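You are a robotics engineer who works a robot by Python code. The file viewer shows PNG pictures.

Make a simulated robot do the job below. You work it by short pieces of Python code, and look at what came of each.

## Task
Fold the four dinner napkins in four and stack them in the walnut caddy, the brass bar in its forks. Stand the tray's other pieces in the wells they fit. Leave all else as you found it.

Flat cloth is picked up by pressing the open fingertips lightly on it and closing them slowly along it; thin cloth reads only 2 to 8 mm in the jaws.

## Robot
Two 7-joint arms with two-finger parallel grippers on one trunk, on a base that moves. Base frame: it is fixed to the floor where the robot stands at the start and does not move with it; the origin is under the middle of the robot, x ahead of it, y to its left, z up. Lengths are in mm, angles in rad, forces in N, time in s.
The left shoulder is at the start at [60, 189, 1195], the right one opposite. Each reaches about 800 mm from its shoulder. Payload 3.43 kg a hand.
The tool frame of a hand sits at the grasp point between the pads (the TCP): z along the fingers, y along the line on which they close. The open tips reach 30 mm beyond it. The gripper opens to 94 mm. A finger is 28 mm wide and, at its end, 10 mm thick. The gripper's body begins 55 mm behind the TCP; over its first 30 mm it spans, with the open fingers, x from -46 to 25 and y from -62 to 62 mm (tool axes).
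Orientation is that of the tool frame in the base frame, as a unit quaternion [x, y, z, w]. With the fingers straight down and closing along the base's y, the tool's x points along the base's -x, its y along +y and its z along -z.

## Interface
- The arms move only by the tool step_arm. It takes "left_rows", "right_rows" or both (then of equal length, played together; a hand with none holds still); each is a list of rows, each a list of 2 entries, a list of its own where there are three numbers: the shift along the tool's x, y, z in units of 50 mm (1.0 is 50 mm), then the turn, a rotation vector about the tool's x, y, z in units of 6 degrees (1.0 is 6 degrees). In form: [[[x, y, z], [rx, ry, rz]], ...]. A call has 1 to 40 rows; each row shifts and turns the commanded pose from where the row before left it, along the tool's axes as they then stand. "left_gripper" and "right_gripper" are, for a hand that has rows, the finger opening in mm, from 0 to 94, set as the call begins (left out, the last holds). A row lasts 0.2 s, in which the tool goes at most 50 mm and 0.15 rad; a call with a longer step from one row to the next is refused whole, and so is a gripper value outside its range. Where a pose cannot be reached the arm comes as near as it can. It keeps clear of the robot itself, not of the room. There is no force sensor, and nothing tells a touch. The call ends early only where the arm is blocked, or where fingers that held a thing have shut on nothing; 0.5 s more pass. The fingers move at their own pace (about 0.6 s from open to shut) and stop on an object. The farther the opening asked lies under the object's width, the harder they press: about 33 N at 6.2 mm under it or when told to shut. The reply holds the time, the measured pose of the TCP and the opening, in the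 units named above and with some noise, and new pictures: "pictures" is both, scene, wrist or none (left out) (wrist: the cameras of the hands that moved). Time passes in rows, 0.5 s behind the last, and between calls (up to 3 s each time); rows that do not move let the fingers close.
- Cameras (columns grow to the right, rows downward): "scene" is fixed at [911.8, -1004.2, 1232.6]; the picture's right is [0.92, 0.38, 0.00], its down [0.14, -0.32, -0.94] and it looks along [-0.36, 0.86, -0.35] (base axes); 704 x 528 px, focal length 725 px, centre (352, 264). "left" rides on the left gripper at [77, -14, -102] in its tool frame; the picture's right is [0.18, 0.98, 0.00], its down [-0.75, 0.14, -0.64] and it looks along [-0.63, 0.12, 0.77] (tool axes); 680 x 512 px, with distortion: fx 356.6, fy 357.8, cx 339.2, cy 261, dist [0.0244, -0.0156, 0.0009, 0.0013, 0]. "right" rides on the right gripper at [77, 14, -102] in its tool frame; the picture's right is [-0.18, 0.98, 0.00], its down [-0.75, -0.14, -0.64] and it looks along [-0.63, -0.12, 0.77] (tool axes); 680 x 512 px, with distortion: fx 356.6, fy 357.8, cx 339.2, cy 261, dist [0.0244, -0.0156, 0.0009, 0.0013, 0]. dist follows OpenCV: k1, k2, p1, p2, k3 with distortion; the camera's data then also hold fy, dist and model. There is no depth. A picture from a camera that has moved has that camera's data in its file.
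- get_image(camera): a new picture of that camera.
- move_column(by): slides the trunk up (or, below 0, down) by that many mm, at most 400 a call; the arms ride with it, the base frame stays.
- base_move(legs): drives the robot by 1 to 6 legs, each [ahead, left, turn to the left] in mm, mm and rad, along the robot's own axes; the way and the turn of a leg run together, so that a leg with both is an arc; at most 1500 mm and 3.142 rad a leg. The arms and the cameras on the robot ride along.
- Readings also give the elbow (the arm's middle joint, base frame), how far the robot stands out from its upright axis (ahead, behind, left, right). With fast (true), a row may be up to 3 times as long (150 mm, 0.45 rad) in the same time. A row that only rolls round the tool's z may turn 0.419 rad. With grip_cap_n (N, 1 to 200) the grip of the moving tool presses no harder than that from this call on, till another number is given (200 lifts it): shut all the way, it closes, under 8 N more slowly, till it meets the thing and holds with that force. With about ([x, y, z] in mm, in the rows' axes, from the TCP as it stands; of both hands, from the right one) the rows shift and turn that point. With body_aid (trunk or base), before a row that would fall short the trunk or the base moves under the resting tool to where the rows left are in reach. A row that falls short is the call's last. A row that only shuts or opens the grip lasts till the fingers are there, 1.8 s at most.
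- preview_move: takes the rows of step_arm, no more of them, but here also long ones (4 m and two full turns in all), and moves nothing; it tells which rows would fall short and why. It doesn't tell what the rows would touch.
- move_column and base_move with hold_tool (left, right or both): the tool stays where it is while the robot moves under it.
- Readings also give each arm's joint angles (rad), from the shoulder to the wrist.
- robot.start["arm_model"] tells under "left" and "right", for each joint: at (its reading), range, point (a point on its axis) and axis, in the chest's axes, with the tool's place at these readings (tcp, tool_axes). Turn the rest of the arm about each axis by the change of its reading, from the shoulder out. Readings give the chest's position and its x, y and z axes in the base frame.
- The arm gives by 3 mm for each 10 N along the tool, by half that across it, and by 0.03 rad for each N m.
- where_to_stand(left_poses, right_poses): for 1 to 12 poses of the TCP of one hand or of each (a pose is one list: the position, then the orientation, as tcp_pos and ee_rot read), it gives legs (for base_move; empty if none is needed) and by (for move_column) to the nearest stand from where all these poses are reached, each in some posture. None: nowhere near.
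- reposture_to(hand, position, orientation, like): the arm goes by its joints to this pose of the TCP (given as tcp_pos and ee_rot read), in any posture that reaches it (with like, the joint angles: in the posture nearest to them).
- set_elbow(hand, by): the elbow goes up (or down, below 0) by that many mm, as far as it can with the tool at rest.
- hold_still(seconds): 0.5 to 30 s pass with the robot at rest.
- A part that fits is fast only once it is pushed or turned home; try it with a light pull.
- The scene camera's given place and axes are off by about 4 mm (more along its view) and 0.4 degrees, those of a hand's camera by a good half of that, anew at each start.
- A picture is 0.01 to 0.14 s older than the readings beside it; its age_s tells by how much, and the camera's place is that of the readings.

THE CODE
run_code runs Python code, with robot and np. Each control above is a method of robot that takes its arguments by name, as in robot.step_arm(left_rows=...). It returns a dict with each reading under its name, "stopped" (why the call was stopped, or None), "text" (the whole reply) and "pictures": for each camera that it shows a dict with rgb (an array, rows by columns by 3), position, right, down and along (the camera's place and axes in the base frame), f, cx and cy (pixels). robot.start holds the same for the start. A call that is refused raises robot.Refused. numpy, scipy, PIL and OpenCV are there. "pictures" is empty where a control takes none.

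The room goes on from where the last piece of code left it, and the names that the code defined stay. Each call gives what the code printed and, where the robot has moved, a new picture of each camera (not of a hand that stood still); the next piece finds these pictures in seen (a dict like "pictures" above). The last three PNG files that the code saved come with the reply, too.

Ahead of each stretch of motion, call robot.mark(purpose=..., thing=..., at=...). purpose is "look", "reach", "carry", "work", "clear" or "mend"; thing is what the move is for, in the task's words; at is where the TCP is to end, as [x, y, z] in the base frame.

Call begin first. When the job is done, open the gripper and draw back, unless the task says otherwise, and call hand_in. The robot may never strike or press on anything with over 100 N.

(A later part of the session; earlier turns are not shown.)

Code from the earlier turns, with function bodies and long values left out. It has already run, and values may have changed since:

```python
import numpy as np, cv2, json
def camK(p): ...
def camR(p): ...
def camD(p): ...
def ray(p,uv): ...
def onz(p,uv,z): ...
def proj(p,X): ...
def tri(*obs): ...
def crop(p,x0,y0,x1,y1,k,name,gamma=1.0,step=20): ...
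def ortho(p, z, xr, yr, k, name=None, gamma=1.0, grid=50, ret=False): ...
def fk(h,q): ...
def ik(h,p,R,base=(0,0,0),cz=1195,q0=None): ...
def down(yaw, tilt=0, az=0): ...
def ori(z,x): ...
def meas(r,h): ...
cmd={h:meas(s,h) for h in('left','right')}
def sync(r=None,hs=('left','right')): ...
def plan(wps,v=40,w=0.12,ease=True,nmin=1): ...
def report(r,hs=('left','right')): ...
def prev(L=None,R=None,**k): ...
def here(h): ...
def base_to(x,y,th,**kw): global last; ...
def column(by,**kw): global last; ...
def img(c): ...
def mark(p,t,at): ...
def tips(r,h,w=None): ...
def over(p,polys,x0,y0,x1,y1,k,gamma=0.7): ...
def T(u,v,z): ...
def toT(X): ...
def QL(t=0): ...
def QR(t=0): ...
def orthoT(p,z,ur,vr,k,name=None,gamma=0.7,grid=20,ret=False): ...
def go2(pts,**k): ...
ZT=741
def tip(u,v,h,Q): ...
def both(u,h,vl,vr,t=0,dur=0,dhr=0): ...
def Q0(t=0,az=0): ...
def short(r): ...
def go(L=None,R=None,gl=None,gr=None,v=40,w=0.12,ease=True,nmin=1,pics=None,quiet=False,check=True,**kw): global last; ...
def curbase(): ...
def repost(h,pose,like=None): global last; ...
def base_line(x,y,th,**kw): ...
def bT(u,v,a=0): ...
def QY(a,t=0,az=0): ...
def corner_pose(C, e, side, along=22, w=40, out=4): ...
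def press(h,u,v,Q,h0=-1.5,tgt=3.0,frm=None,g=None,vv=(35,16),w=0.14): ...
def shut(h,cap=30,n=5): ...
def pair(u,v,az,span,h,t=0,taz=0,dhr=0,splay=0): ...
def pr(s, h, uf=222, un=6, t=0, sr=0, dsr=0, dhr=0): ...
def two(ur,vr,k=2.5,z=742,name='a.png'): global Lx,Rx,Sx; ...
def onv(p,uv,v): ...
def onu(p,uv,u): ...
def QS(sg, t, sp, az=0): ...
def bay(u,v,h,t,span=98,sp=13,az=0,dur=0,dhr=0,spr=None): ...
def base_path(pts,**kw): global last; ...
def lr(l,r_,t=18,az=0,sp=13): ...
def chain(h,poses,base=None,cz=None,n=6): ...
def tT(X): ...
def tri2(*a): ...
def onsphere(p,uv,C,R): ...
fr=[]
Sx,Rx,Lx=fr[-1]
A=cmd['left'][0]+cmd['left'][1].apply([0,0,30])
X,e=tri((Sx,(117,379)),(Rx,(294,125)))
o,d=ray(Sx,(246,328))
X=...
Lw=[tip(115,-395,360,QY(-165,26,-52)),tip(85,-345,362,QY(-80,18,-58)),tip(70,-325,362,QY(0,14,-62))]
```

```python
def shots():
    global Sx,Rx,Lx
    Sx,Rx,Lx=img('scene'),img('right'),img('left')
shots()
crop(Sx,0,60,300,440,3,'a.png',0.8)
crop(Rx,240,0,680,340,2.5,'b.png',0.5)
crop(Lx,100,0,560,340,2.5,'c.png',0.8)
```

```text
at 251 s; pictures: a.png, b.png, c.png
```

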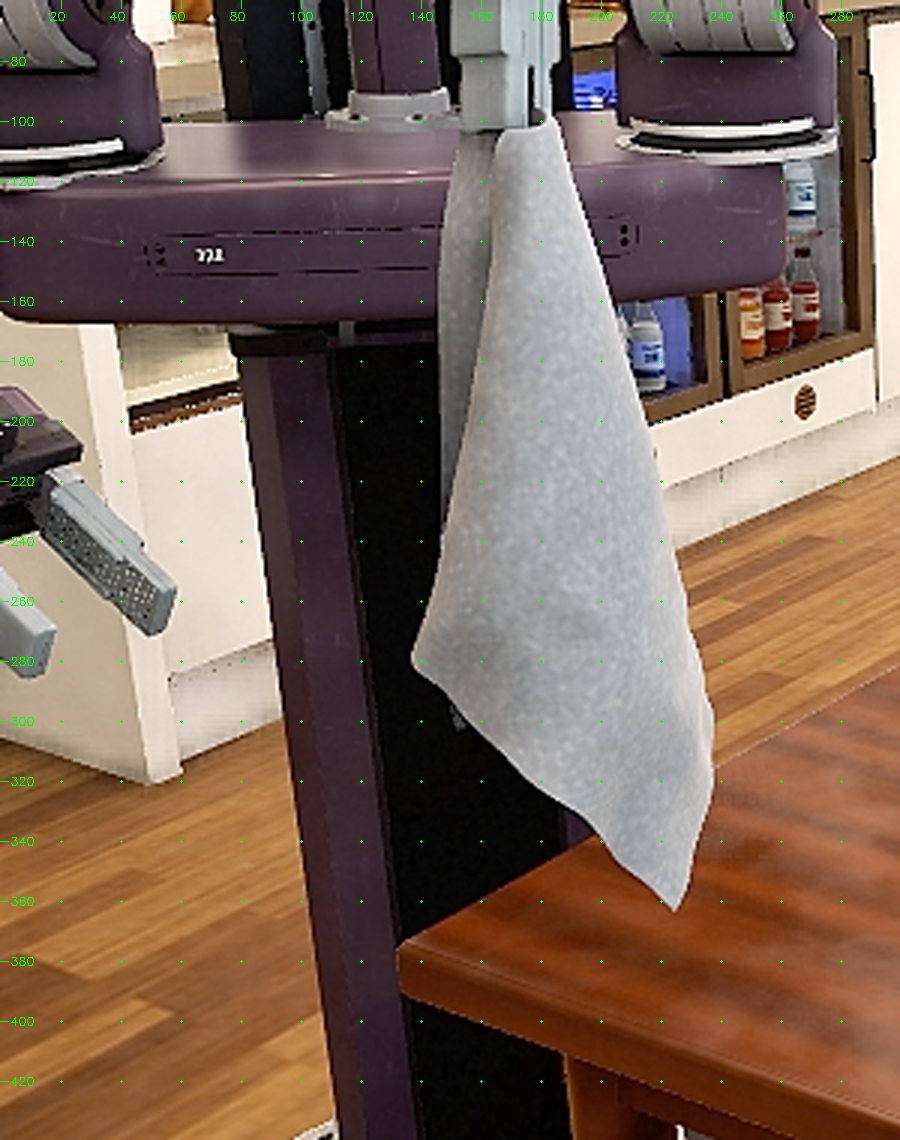

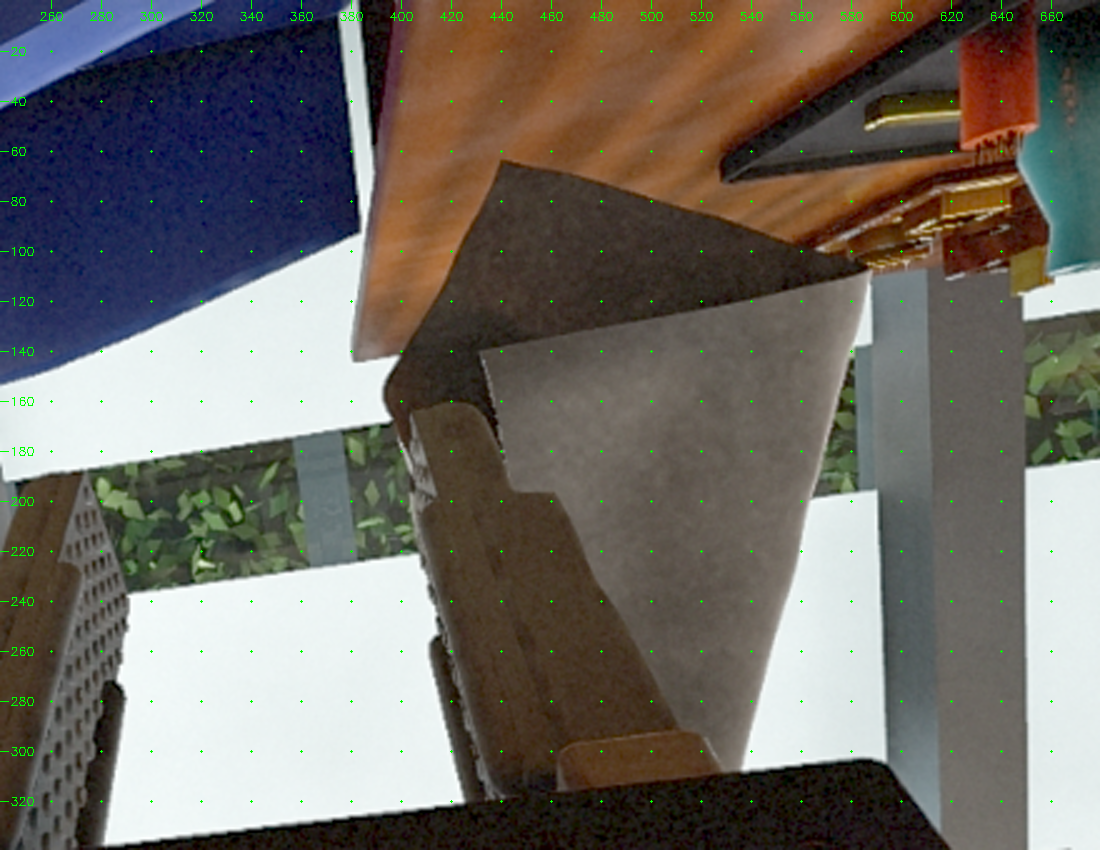

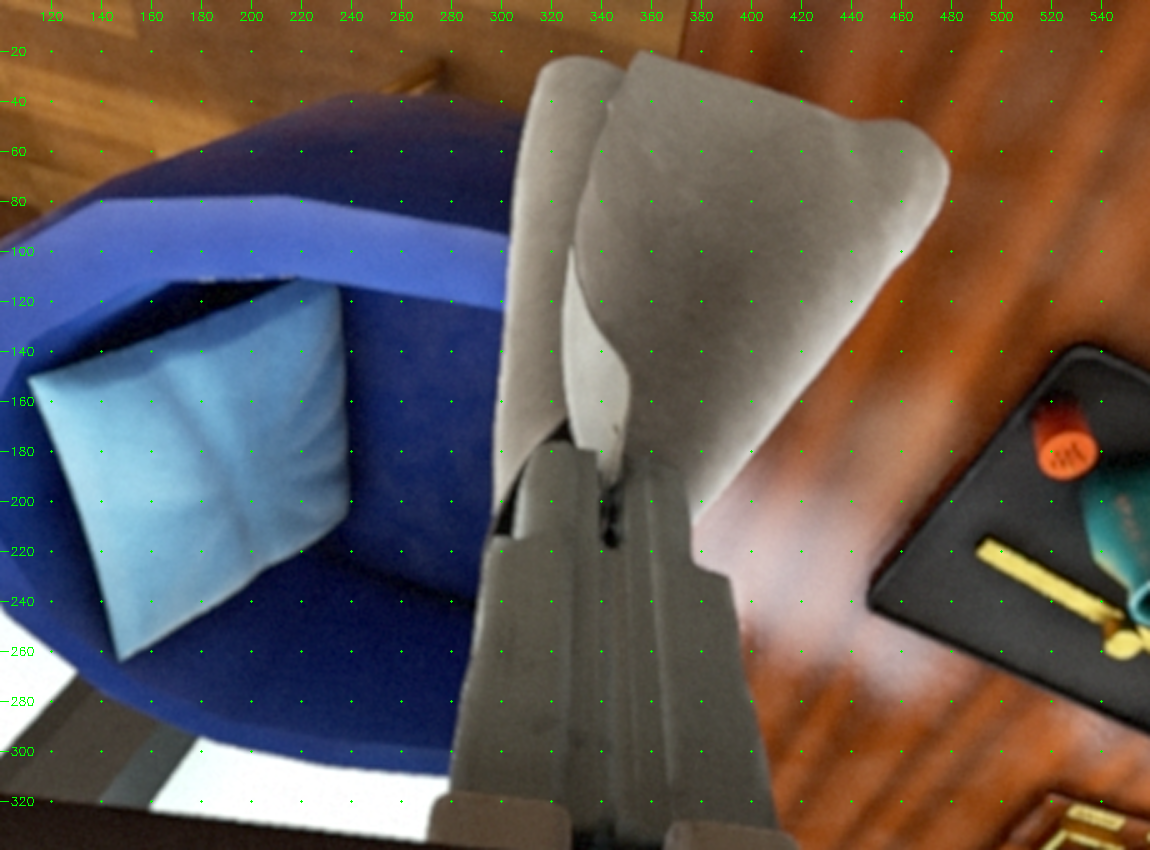

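```python
shots()
crop(Rx,380,50,600,260,5,'a.png',0.45,10)
crop(Lx,280,0,500,220,5,'b.png',0.8,10)
crop(Sx,120,240,260,380,7,'c.png',0.6,10)
A=cmd['left'][0]+cmd['left'][1].apply([0,0,30]); print('tips',tT(A))
```

```text
tips [  70. -325.  362.]
at 251 s; pictures: a.png, b.png, c.png
```

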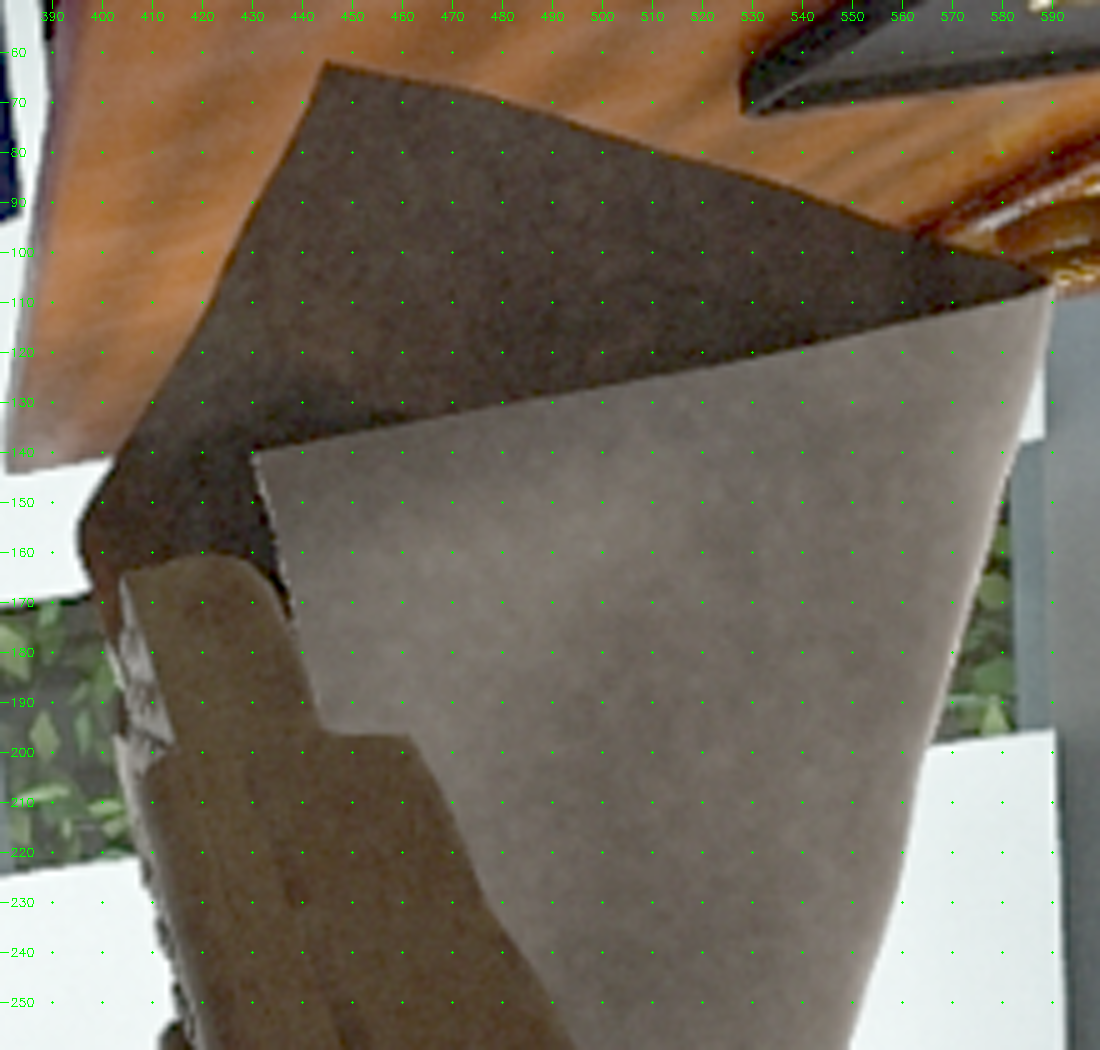

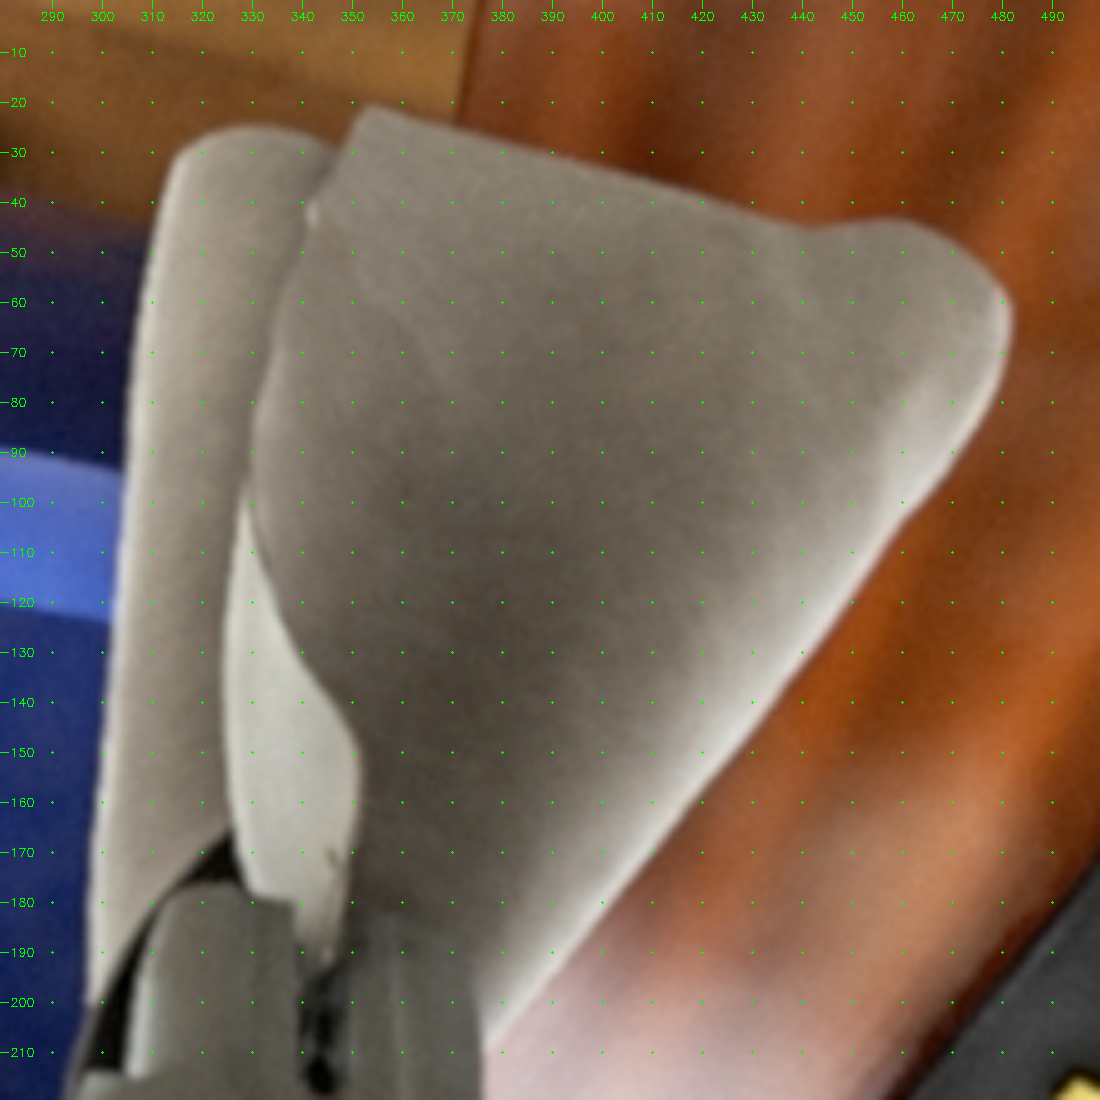

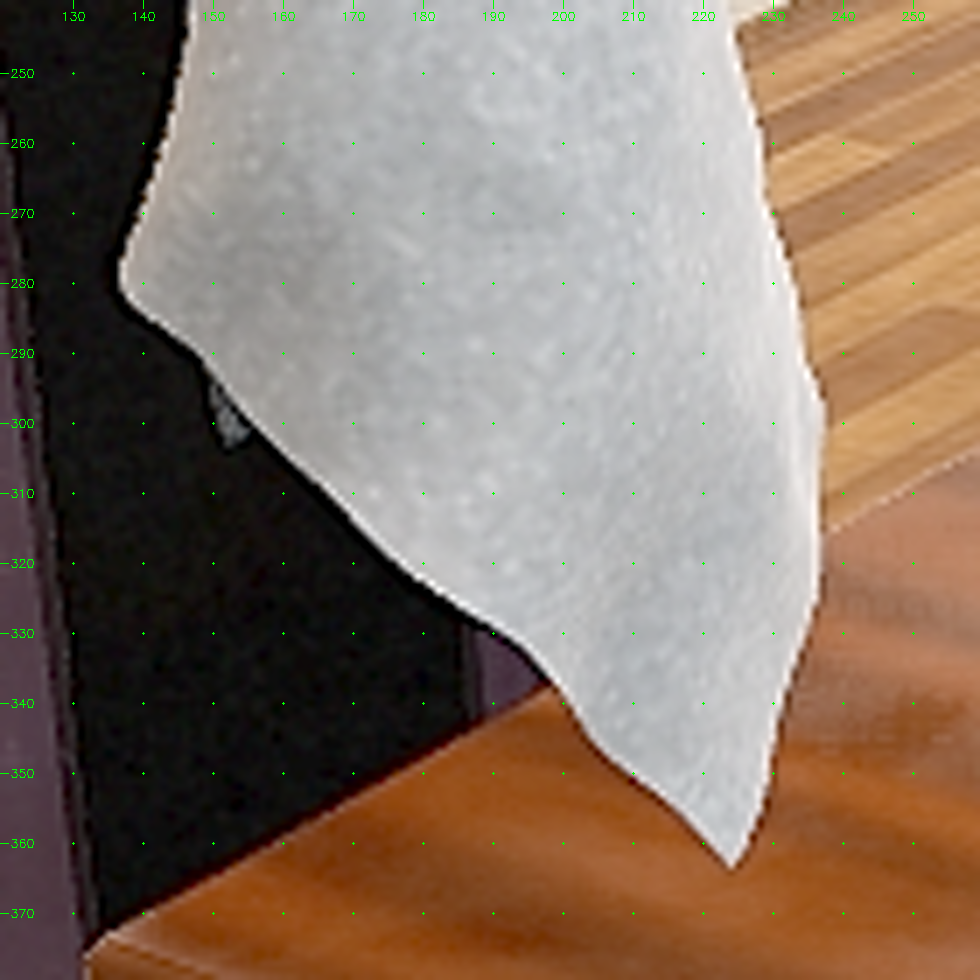

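```python
def t3(name,*o):
    X,e=tri(*o); print(name,tT(X),e,'R',round(np.linalg.norm(X-A))); return X
t3('Gd LR',(Lx,(353,20)),(Rx,(430,140)))
t3('Gd LS',(Lx,(353,20)),(Sx,(152.5,304)))
t3('Gd RS',(Rx,(430,140)),(Sx,(152.5,304)))
t3('Gc',(Rx,(445,62)),(Sx,(224,363)))
t3('bend',(Lx,(481,60)),(Rx,(589,107)))
t3('rim',(Lx,(400,34)),(Rx,(490,127)))
t3('rim',(Lx,(440,45)),(Rx,(535,120)))
t3('Gb fold',(Lx,(316,30)),(Sx,(137,281)))
t3('Gb fold',(Lx,(313,36)),(Rx,(395,156)))
t3('Gb fold',(Sx,(137,281)),(Rx,(397,156)))
for uv in[(330,24),(346,29)]:
    o,d=ray(Lx,uv); print(uv,[tT(o+d*(ZT+h-o[2])/d[2]) for h in(100,115,130)])
```

```text
Gd LR [  58.8 -371.1  118.7] [0.5, 0.5] R 248
Gd LS [  57.1 -373.5  118.9] [2.5, 2.5] R 248
Gd RS [  52.8 -372.3  118.3] [1.2, 1.2] R 249
Gc [ 135.5 -337.2   40.6] [2.1, 2.1] R 328
bend [  63.3 -253.   115.3] [0.8, 0.8] R 257
rim [  59.5 -326.9  117.4] [1.8, 1.8] R 245
rim [  60.2 -292.2  117.9] [0.1, 0.1] R 246
Gb fold [  60.9 -396.3  159.1] [3.8, 3.8] R 215
Gb fold [  76.9 -400.9  125.1] [3.4, 3.4] R 249
Gb fold [  41.7 -391.7  139.3] [13.6, 13.6] R 234
(330, 24) [array([  70.9, -395.8,  100. ]), array([  67.3, -392.5,  115. ]), array([  63.8, -389.1,  130. ])]
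(346, 29) [array([  71.4, -380. ,  100. ]), array([  67.8, -377.2,  115. ]), array([  64.2, -374.5,  130. ])]
at 251 s; pictures: none, as the robot has not moved
```

```python
Qa=QY(68,88,68)
Rw=[tip(-30,-430,138,QY(35,74,35)),tip(48,-408,122,Qa)]
chain('right',Rw)
mark('reach','grey napkin',tip(59,-349,124,Qa)[0])
r=go(R=Rw,gr=24,v=30,w=0.14)
shots()
crop(Rx,200,40,520,340,3.5,'a.png',0.5,20)
crop(Lx,220,0,500,220,4,'b.png',0.8,20)
```

```text
right 0.0 [0.31, 0.97, 0.63, 1.31, -1.77, -1.33, 0.24]
right 7.8 [0.08, 2.05, -0.22, 0.34, -1.89, -1.92, 0.9]
Traceback (most recent call last):
  File "code107", line 5, in <module>
    r=go(R=Rw,gr=24,v=30,w=0.14)
  File "code29", line 11, in go
    if sh: raise RuntimeError('preview (not moved, %d rows): '%N+str(sh))
           ^^^^^^^^^^^^^^^^^^^^^^^^^^^^^^^^^^^^^^^^^^^^^^^^^^^^^^^^^^^^^^
RuntimeError: preview (not moved, 11 rows): ['right hand would fall short: row 11 (row 11: the arm is stretched; short by 6.0 mm and 0.035 rad; the last pose is in reach with the trunk moved by -50.0 mm; with body_aid the robot looks for a place from which the rows are in reach)']
at 251 s; pictures: scene
```

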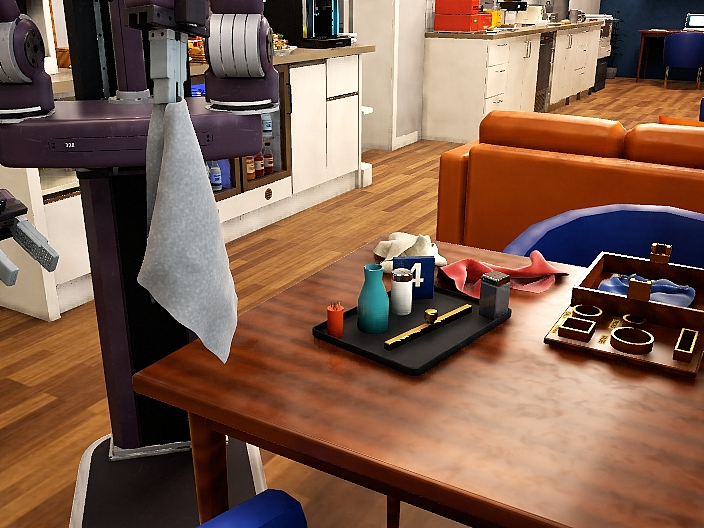

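```python
Qa=QY(66,88,66)
Lw=[tip(25,-308,364,QY(-8,12,-60)),tip(0,-300,365,QY(-14,9,-55))]
Rw=[tip(-80,-425,140,QY(35,74,35)),tip(-40,-392,126,Qa)]
chain('left',Lw); chain('right',Rw)
mark('reach','grey napkin',tip(-15,-322,126,Qa)[0])
r=go(L=Lw,R=Rw,gr=24,v=30,w=0.14)
```

```text
left 0.0 [-0.41, -0.06, 0.47, 1.67, -0.04, 0.85, 1.08]
left 0.0 [-0.48, -0.07, 0.47, 1.68, -0.06, 0.92, 1.05]
right 0.0 [0.43, 0.92, 0.67, 1.4, -1.87, -1.33, 0.15]
right 0.0 [0.21, 1.46, 0.33, 0.85, -2.1, -1.8, 0.43]
left pos [ 306.2 -233.4 1135.6] err [ 1.3  0.6 -0. ] aerr 0.006 grip 2.2 q [-0.461, -0.061, 0.414, 1.735, -0.051, 0.902, 1.035]
right pos [ 240.3 -349.2  868. ] err [ 1.3  0.1 -0. ] aerr 0.004 grip 23.3 q [0.194, 1.447, 0.347, 0.85, -2.098, -1.798, 0.426]
at 254 s; pictures: scene, right, left
```

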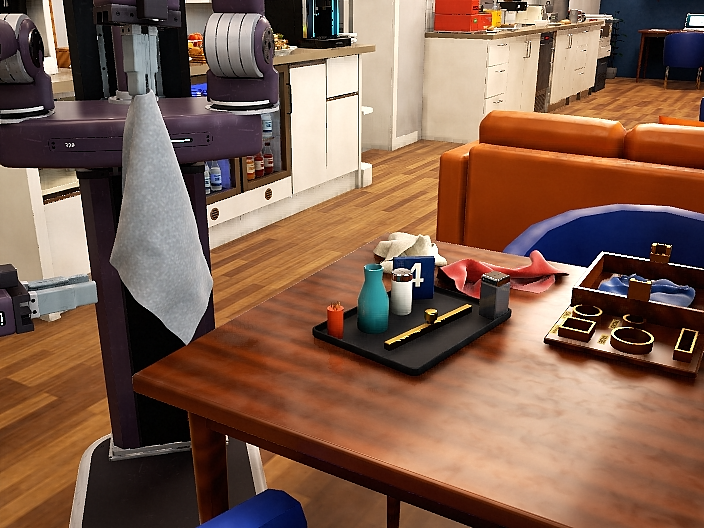

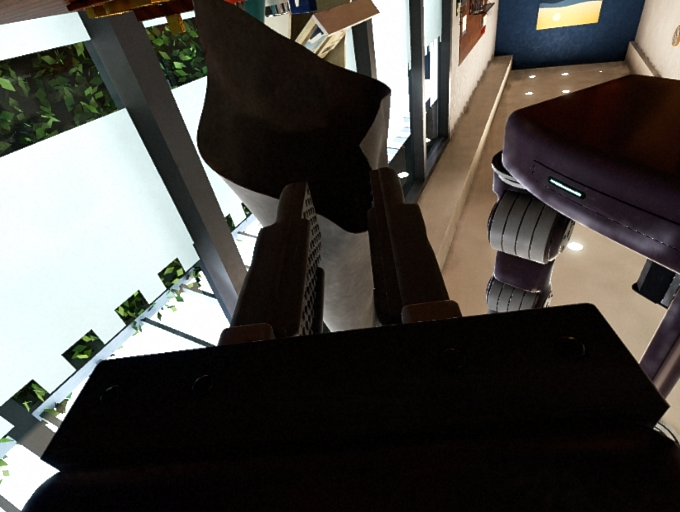

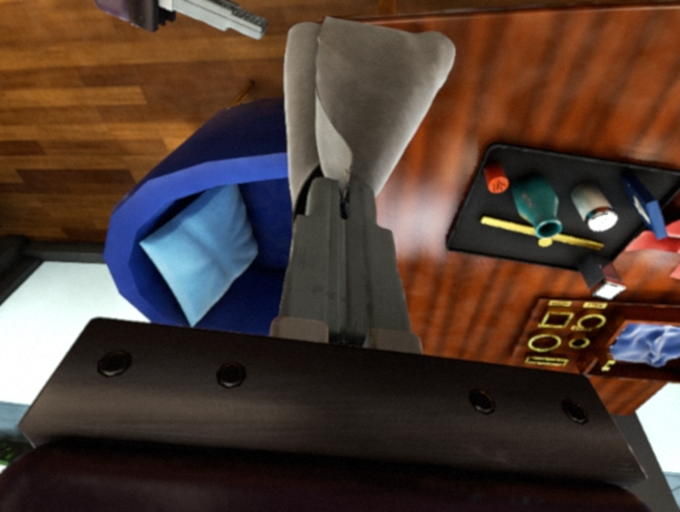

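```python
shots()
crop(Rx,200,40,520,340,3.5,'a.png',0.5,20)
crop(Lx,220,0,500,220,4,'b.png',0.8,20)
crop(Sx,0,200,200,400,5,'c.png',0.6,20)
```

```text
at 256 s; pictures: a.png, b.png, c.png
```

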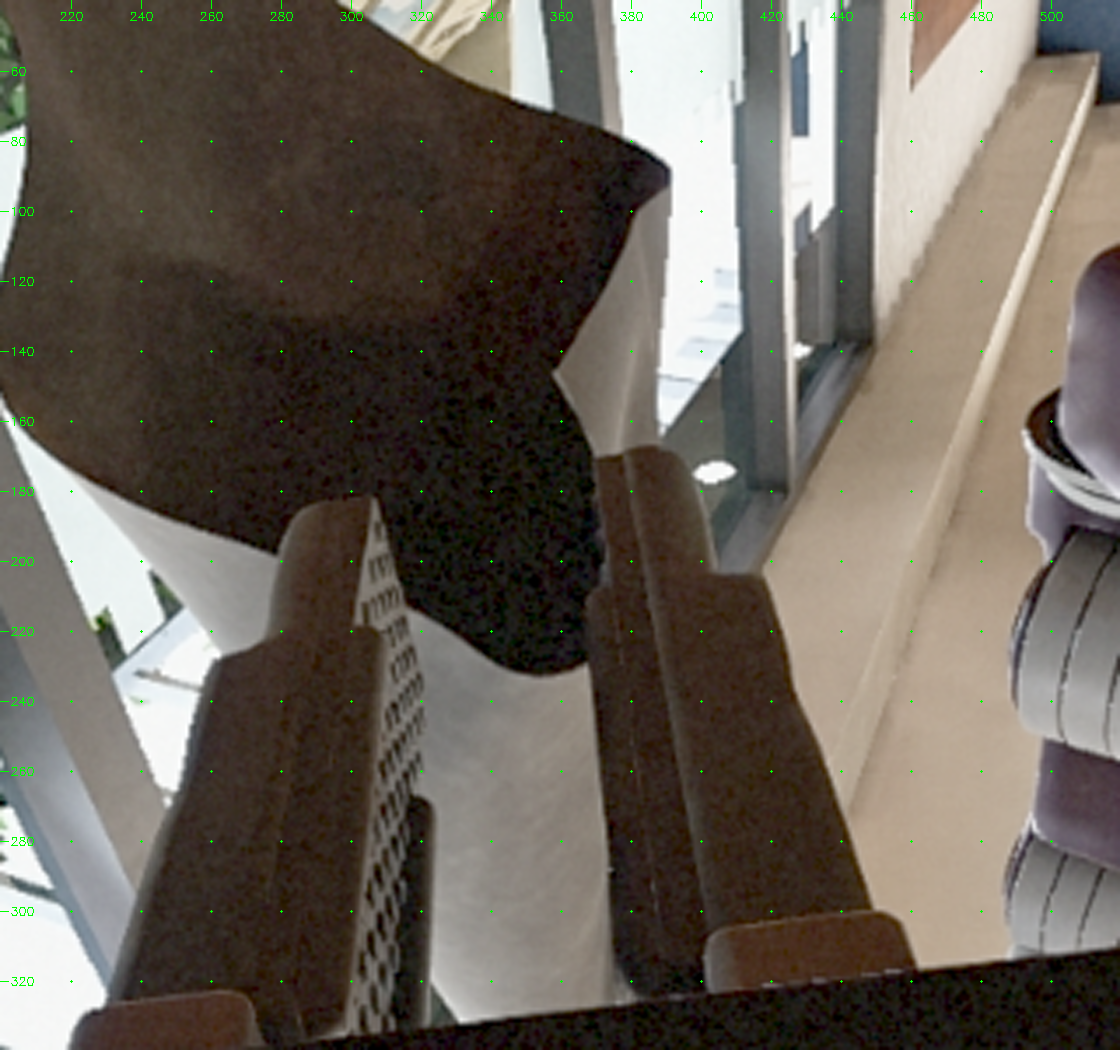

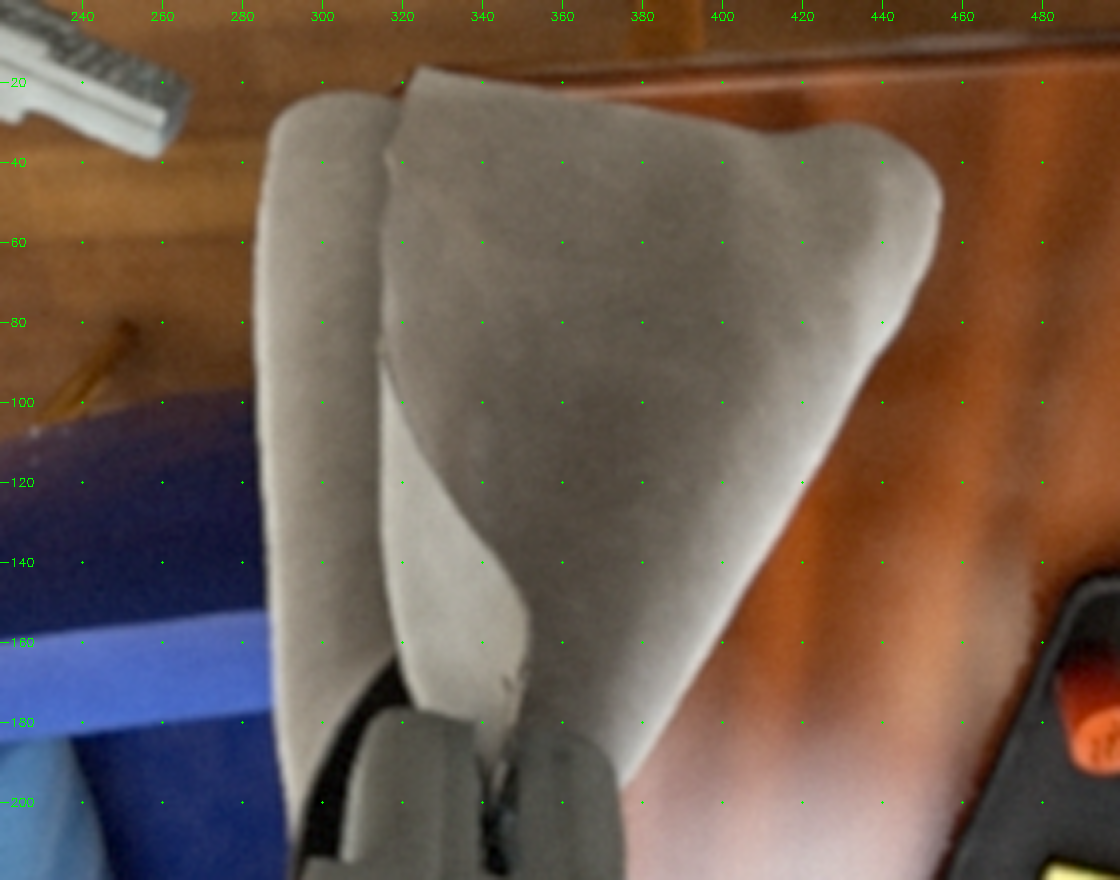

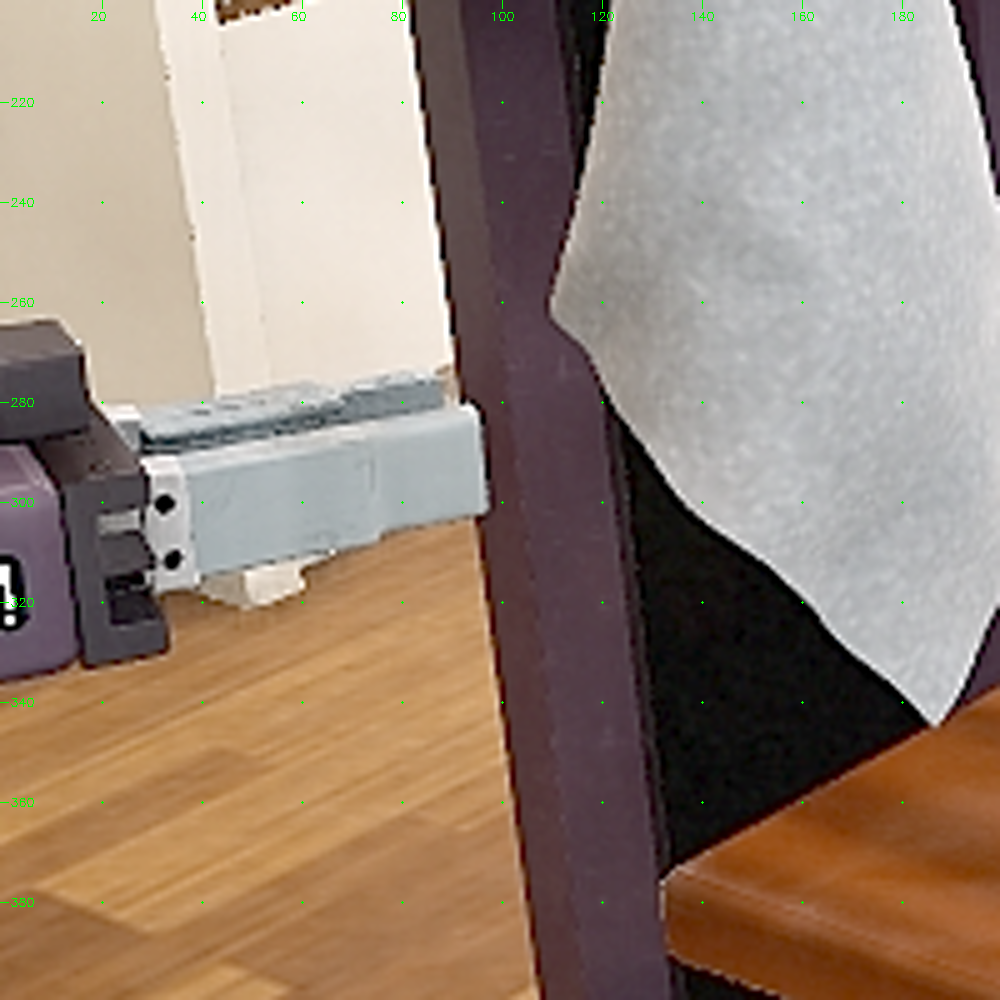

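```python
shots()
A=cmd['left'][0]+cmd['left'][1].apply([0,0,30])
def tl(X,h='right'): return np.round(cmd[h][1].inv().apply(X-cmd[h][0])-[0,0,30],1)
X=t3('Gd',(Lx,(324,16)),(Rx,(357.5,146))); print(tl(X))
for l,r_ in[((360,23),(368,125)),((360,23),(372,118)),((410,33),(381,100)),((454,50),(390,88)),((300,23),(368,228)),((290,28),(350,232)),((288,32),(340,227))]:
    X=t3(str(l),(Lx,l),(Rx,r_)); print('   ',tl(X))
X=t3('Gbfold',(Sx,(109.5,263)),(Rx,(355,232))); print(tl(X))
X=t3('Gbfold',(Sx,(109.5,263)),(Lx,(300,23))); print(tl(X))
acc=np.mean([img('right')['rgb'].astype(float) for i in range(8)],0)
crop(np.clip(acc*4,0,255).astype(np.uint8),260,60,420,260,6,'a.png',0.7,10)
```

```text
Gd [ -22.8 -339.5  123.8] [2.4, 2.4] R 245
[ 0.3  5.7 55. ]
(360, 23) [ -16.8 -308.4  123.7] [2.8, 2.8] R 242
    [-0.7 12.8 85.8]
(360, 23) [ -17.8 -307.9  120.5] [4.6, 4.6] R 245
    [ 2.5 13.9 86. ]
(410, 33) [  -8.7 -264.8  122.4] [4.1, 4.1] R 245
    [ -0.9  23.2 129. ]
(454, 50) [   1.4 -224.9  126.1] [7.4, 7.4] R 250
    [ -6.   30.1 169.4]
(300, 23) [ -27.  -350.8  169.2] [2.1, 2.1] R 204
    [-44.7   4.9  41.4]
(290, 28) [ -22.  -361.3  164.6] [0.7, 0.7] R 211
    [-39.8  -4.   34. ]
(288, 32) [ -18.2 -364.7  159.3] [0.7, 0.7] R 216
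    [-34.5  -8.8  32.6]
Gbfold [ -27.8 -366.6  157.7] [2.2, 2.2] R 220
[-32.7  -0.8  27. ]
Gbfold [ -25.8 -359.6  154.4] [5.3, 5.3] R 220
[-29.6   0.2  34.4]
at 257 s; pictures: a.png
```

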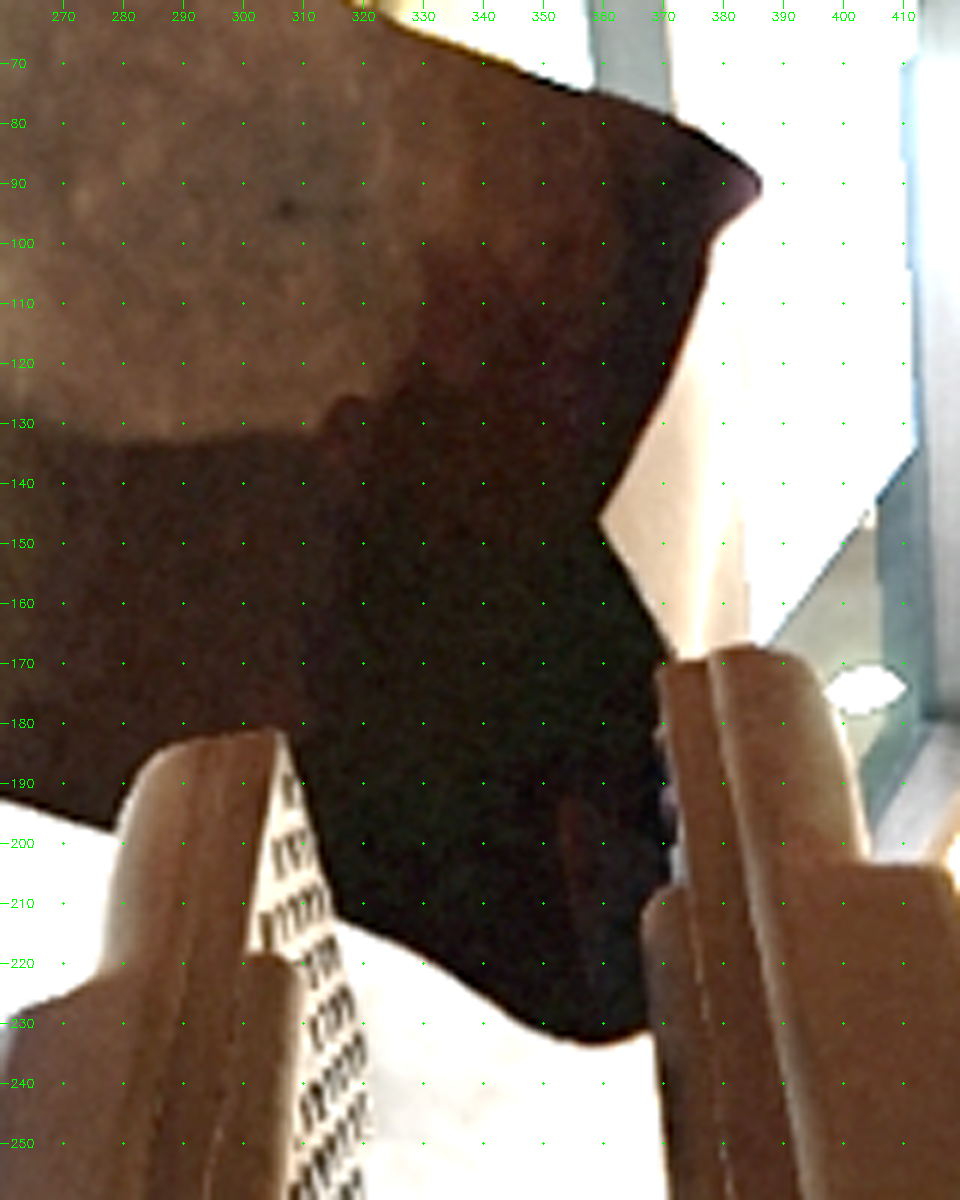

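```python
p,Q=cmd['right']
Rw=[(p+Q.apply([-13,7,30]),Q),(p+Q.apply([-16,9,79]),Q)]
mark('reach','grey napkin',Rw[-1][0])
r=go(R=Rw,v=18)
r=shut('right',20,4)
shots()
crop(Rx,200,40,520,340,3.5,'a.png',0.5,20)
crop(Lx,220,0,500,220,4,'b.png',0.8,20)
```

```text
right pos [ 274.9 -277.1  880.8] err [ 1.6 -0.1 -0.5] aerr 0.002 grip 23.3 q [0.044, 1.25, 0.501, 1.072, -1.977, -1.663, 0.291]
right pos [ 274.7 -277.3  881.1] err [ 1.4 -0.3 -0.2] aerr 0.004 grip 0.7 q [0.045, 1.25, 0.499, 1.072, -1.977, -1.665, 0.293]
at 264 s; pictures: scene, right, a.png, b.png
```

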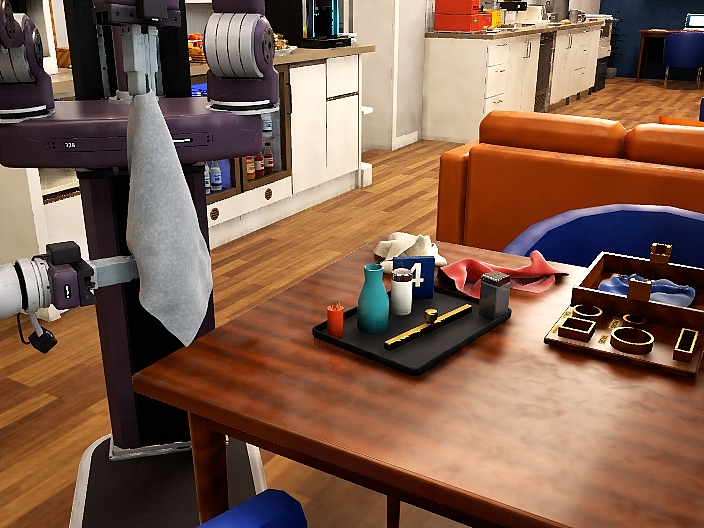

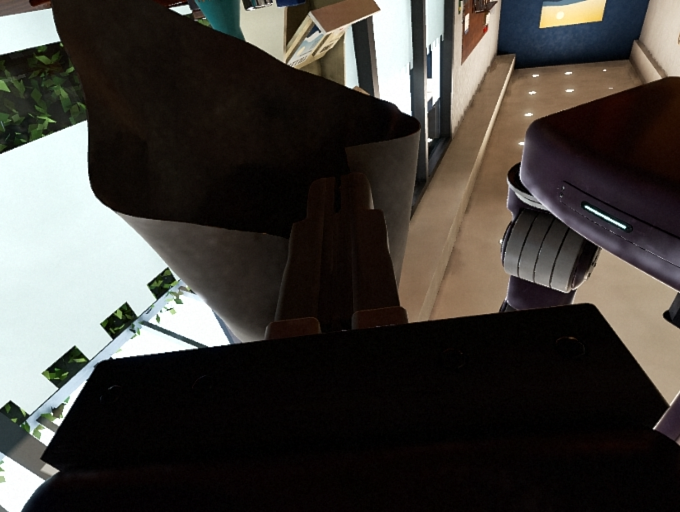

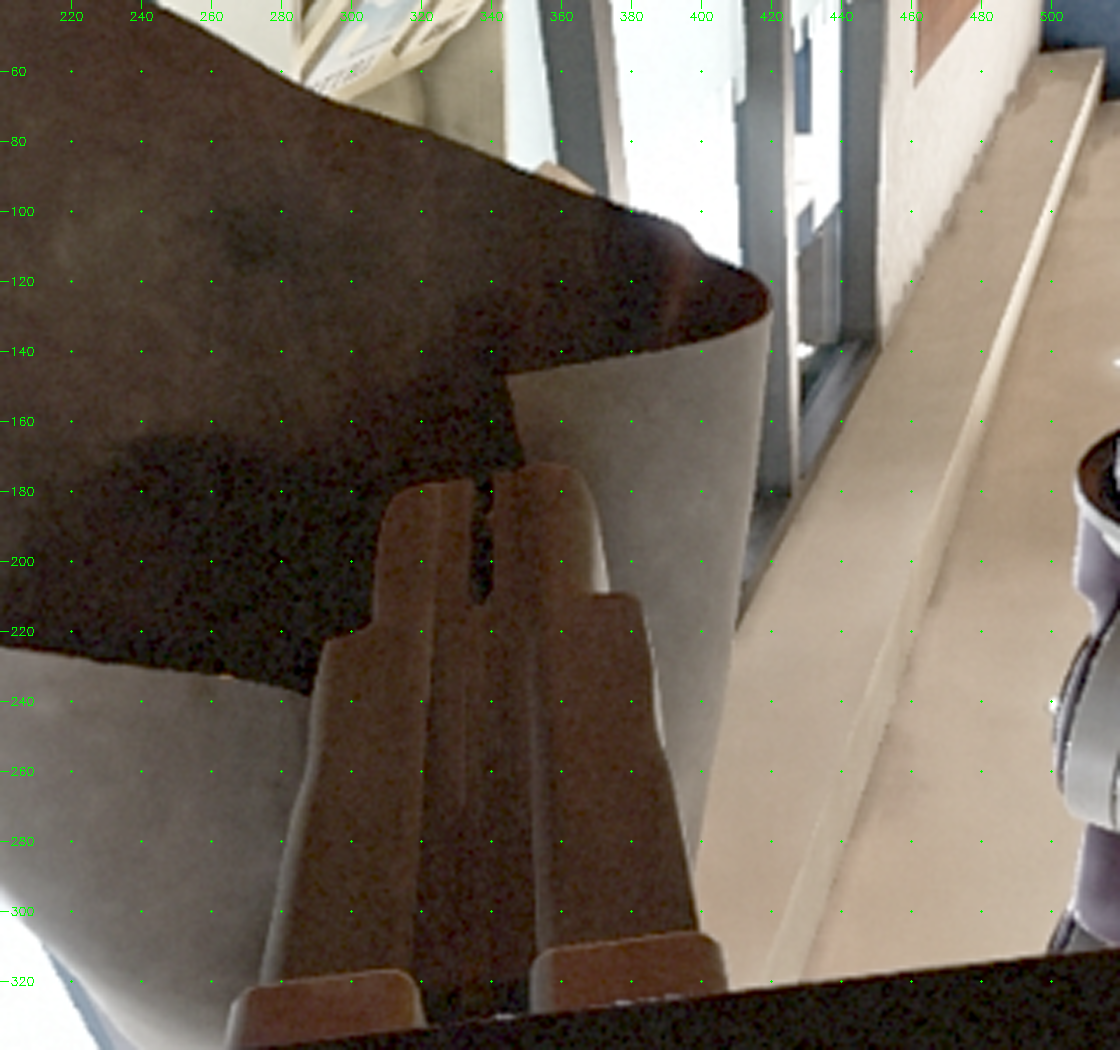

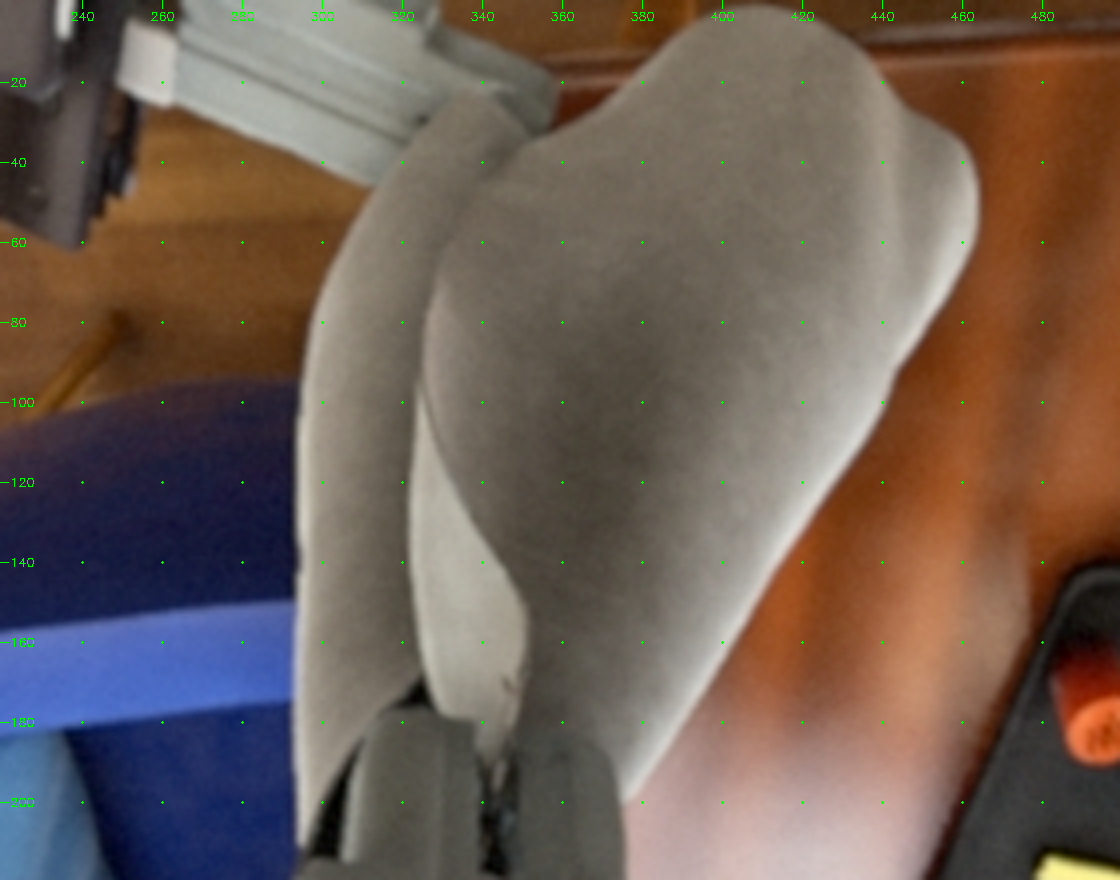

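```python
p,Q=cmd['right']
Rw=[(p+Q.apply([13,0,-12]),Q),(p+Q.apply([15,0,-42]),Q)]
mark('mend','grey napkin',Rw[-1][0])
r=go(R=Rw,v=18,gr=26)
```

```text
right pos [ 251.6 -313.7  866.8] err [ 0.7 -0.6 -1. ] aerr 0.004 grip 25.5 q [0.134, 1.358, 0.435, 0.96, -2.056, -1.724, 0.346]
at 266 s; pictures: scene, right
```

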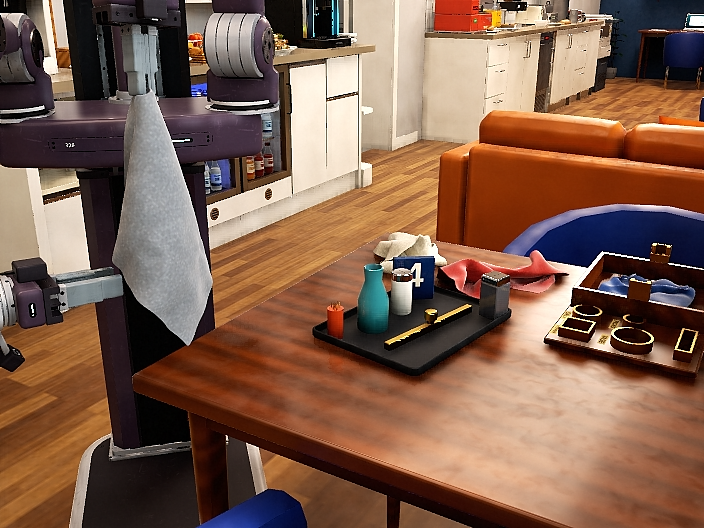

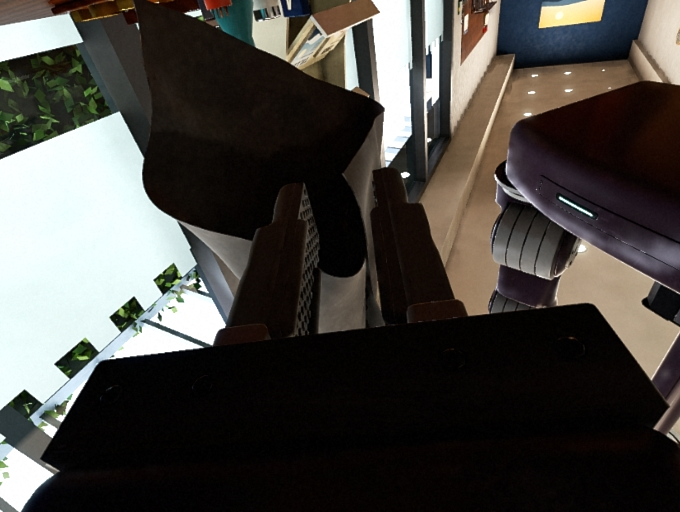

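```python
shots()
crop(Rx,200,40,520,340,3.5,'a.png',0.4,20)
crop(Lx,220,0,500,220,4,'b.png',0.8,20)
crop(Sx,0,200,200,400,5,'c.png',0.6,20)
```

```text
at 268 s; pictures: a.png, b.png, c.png
```

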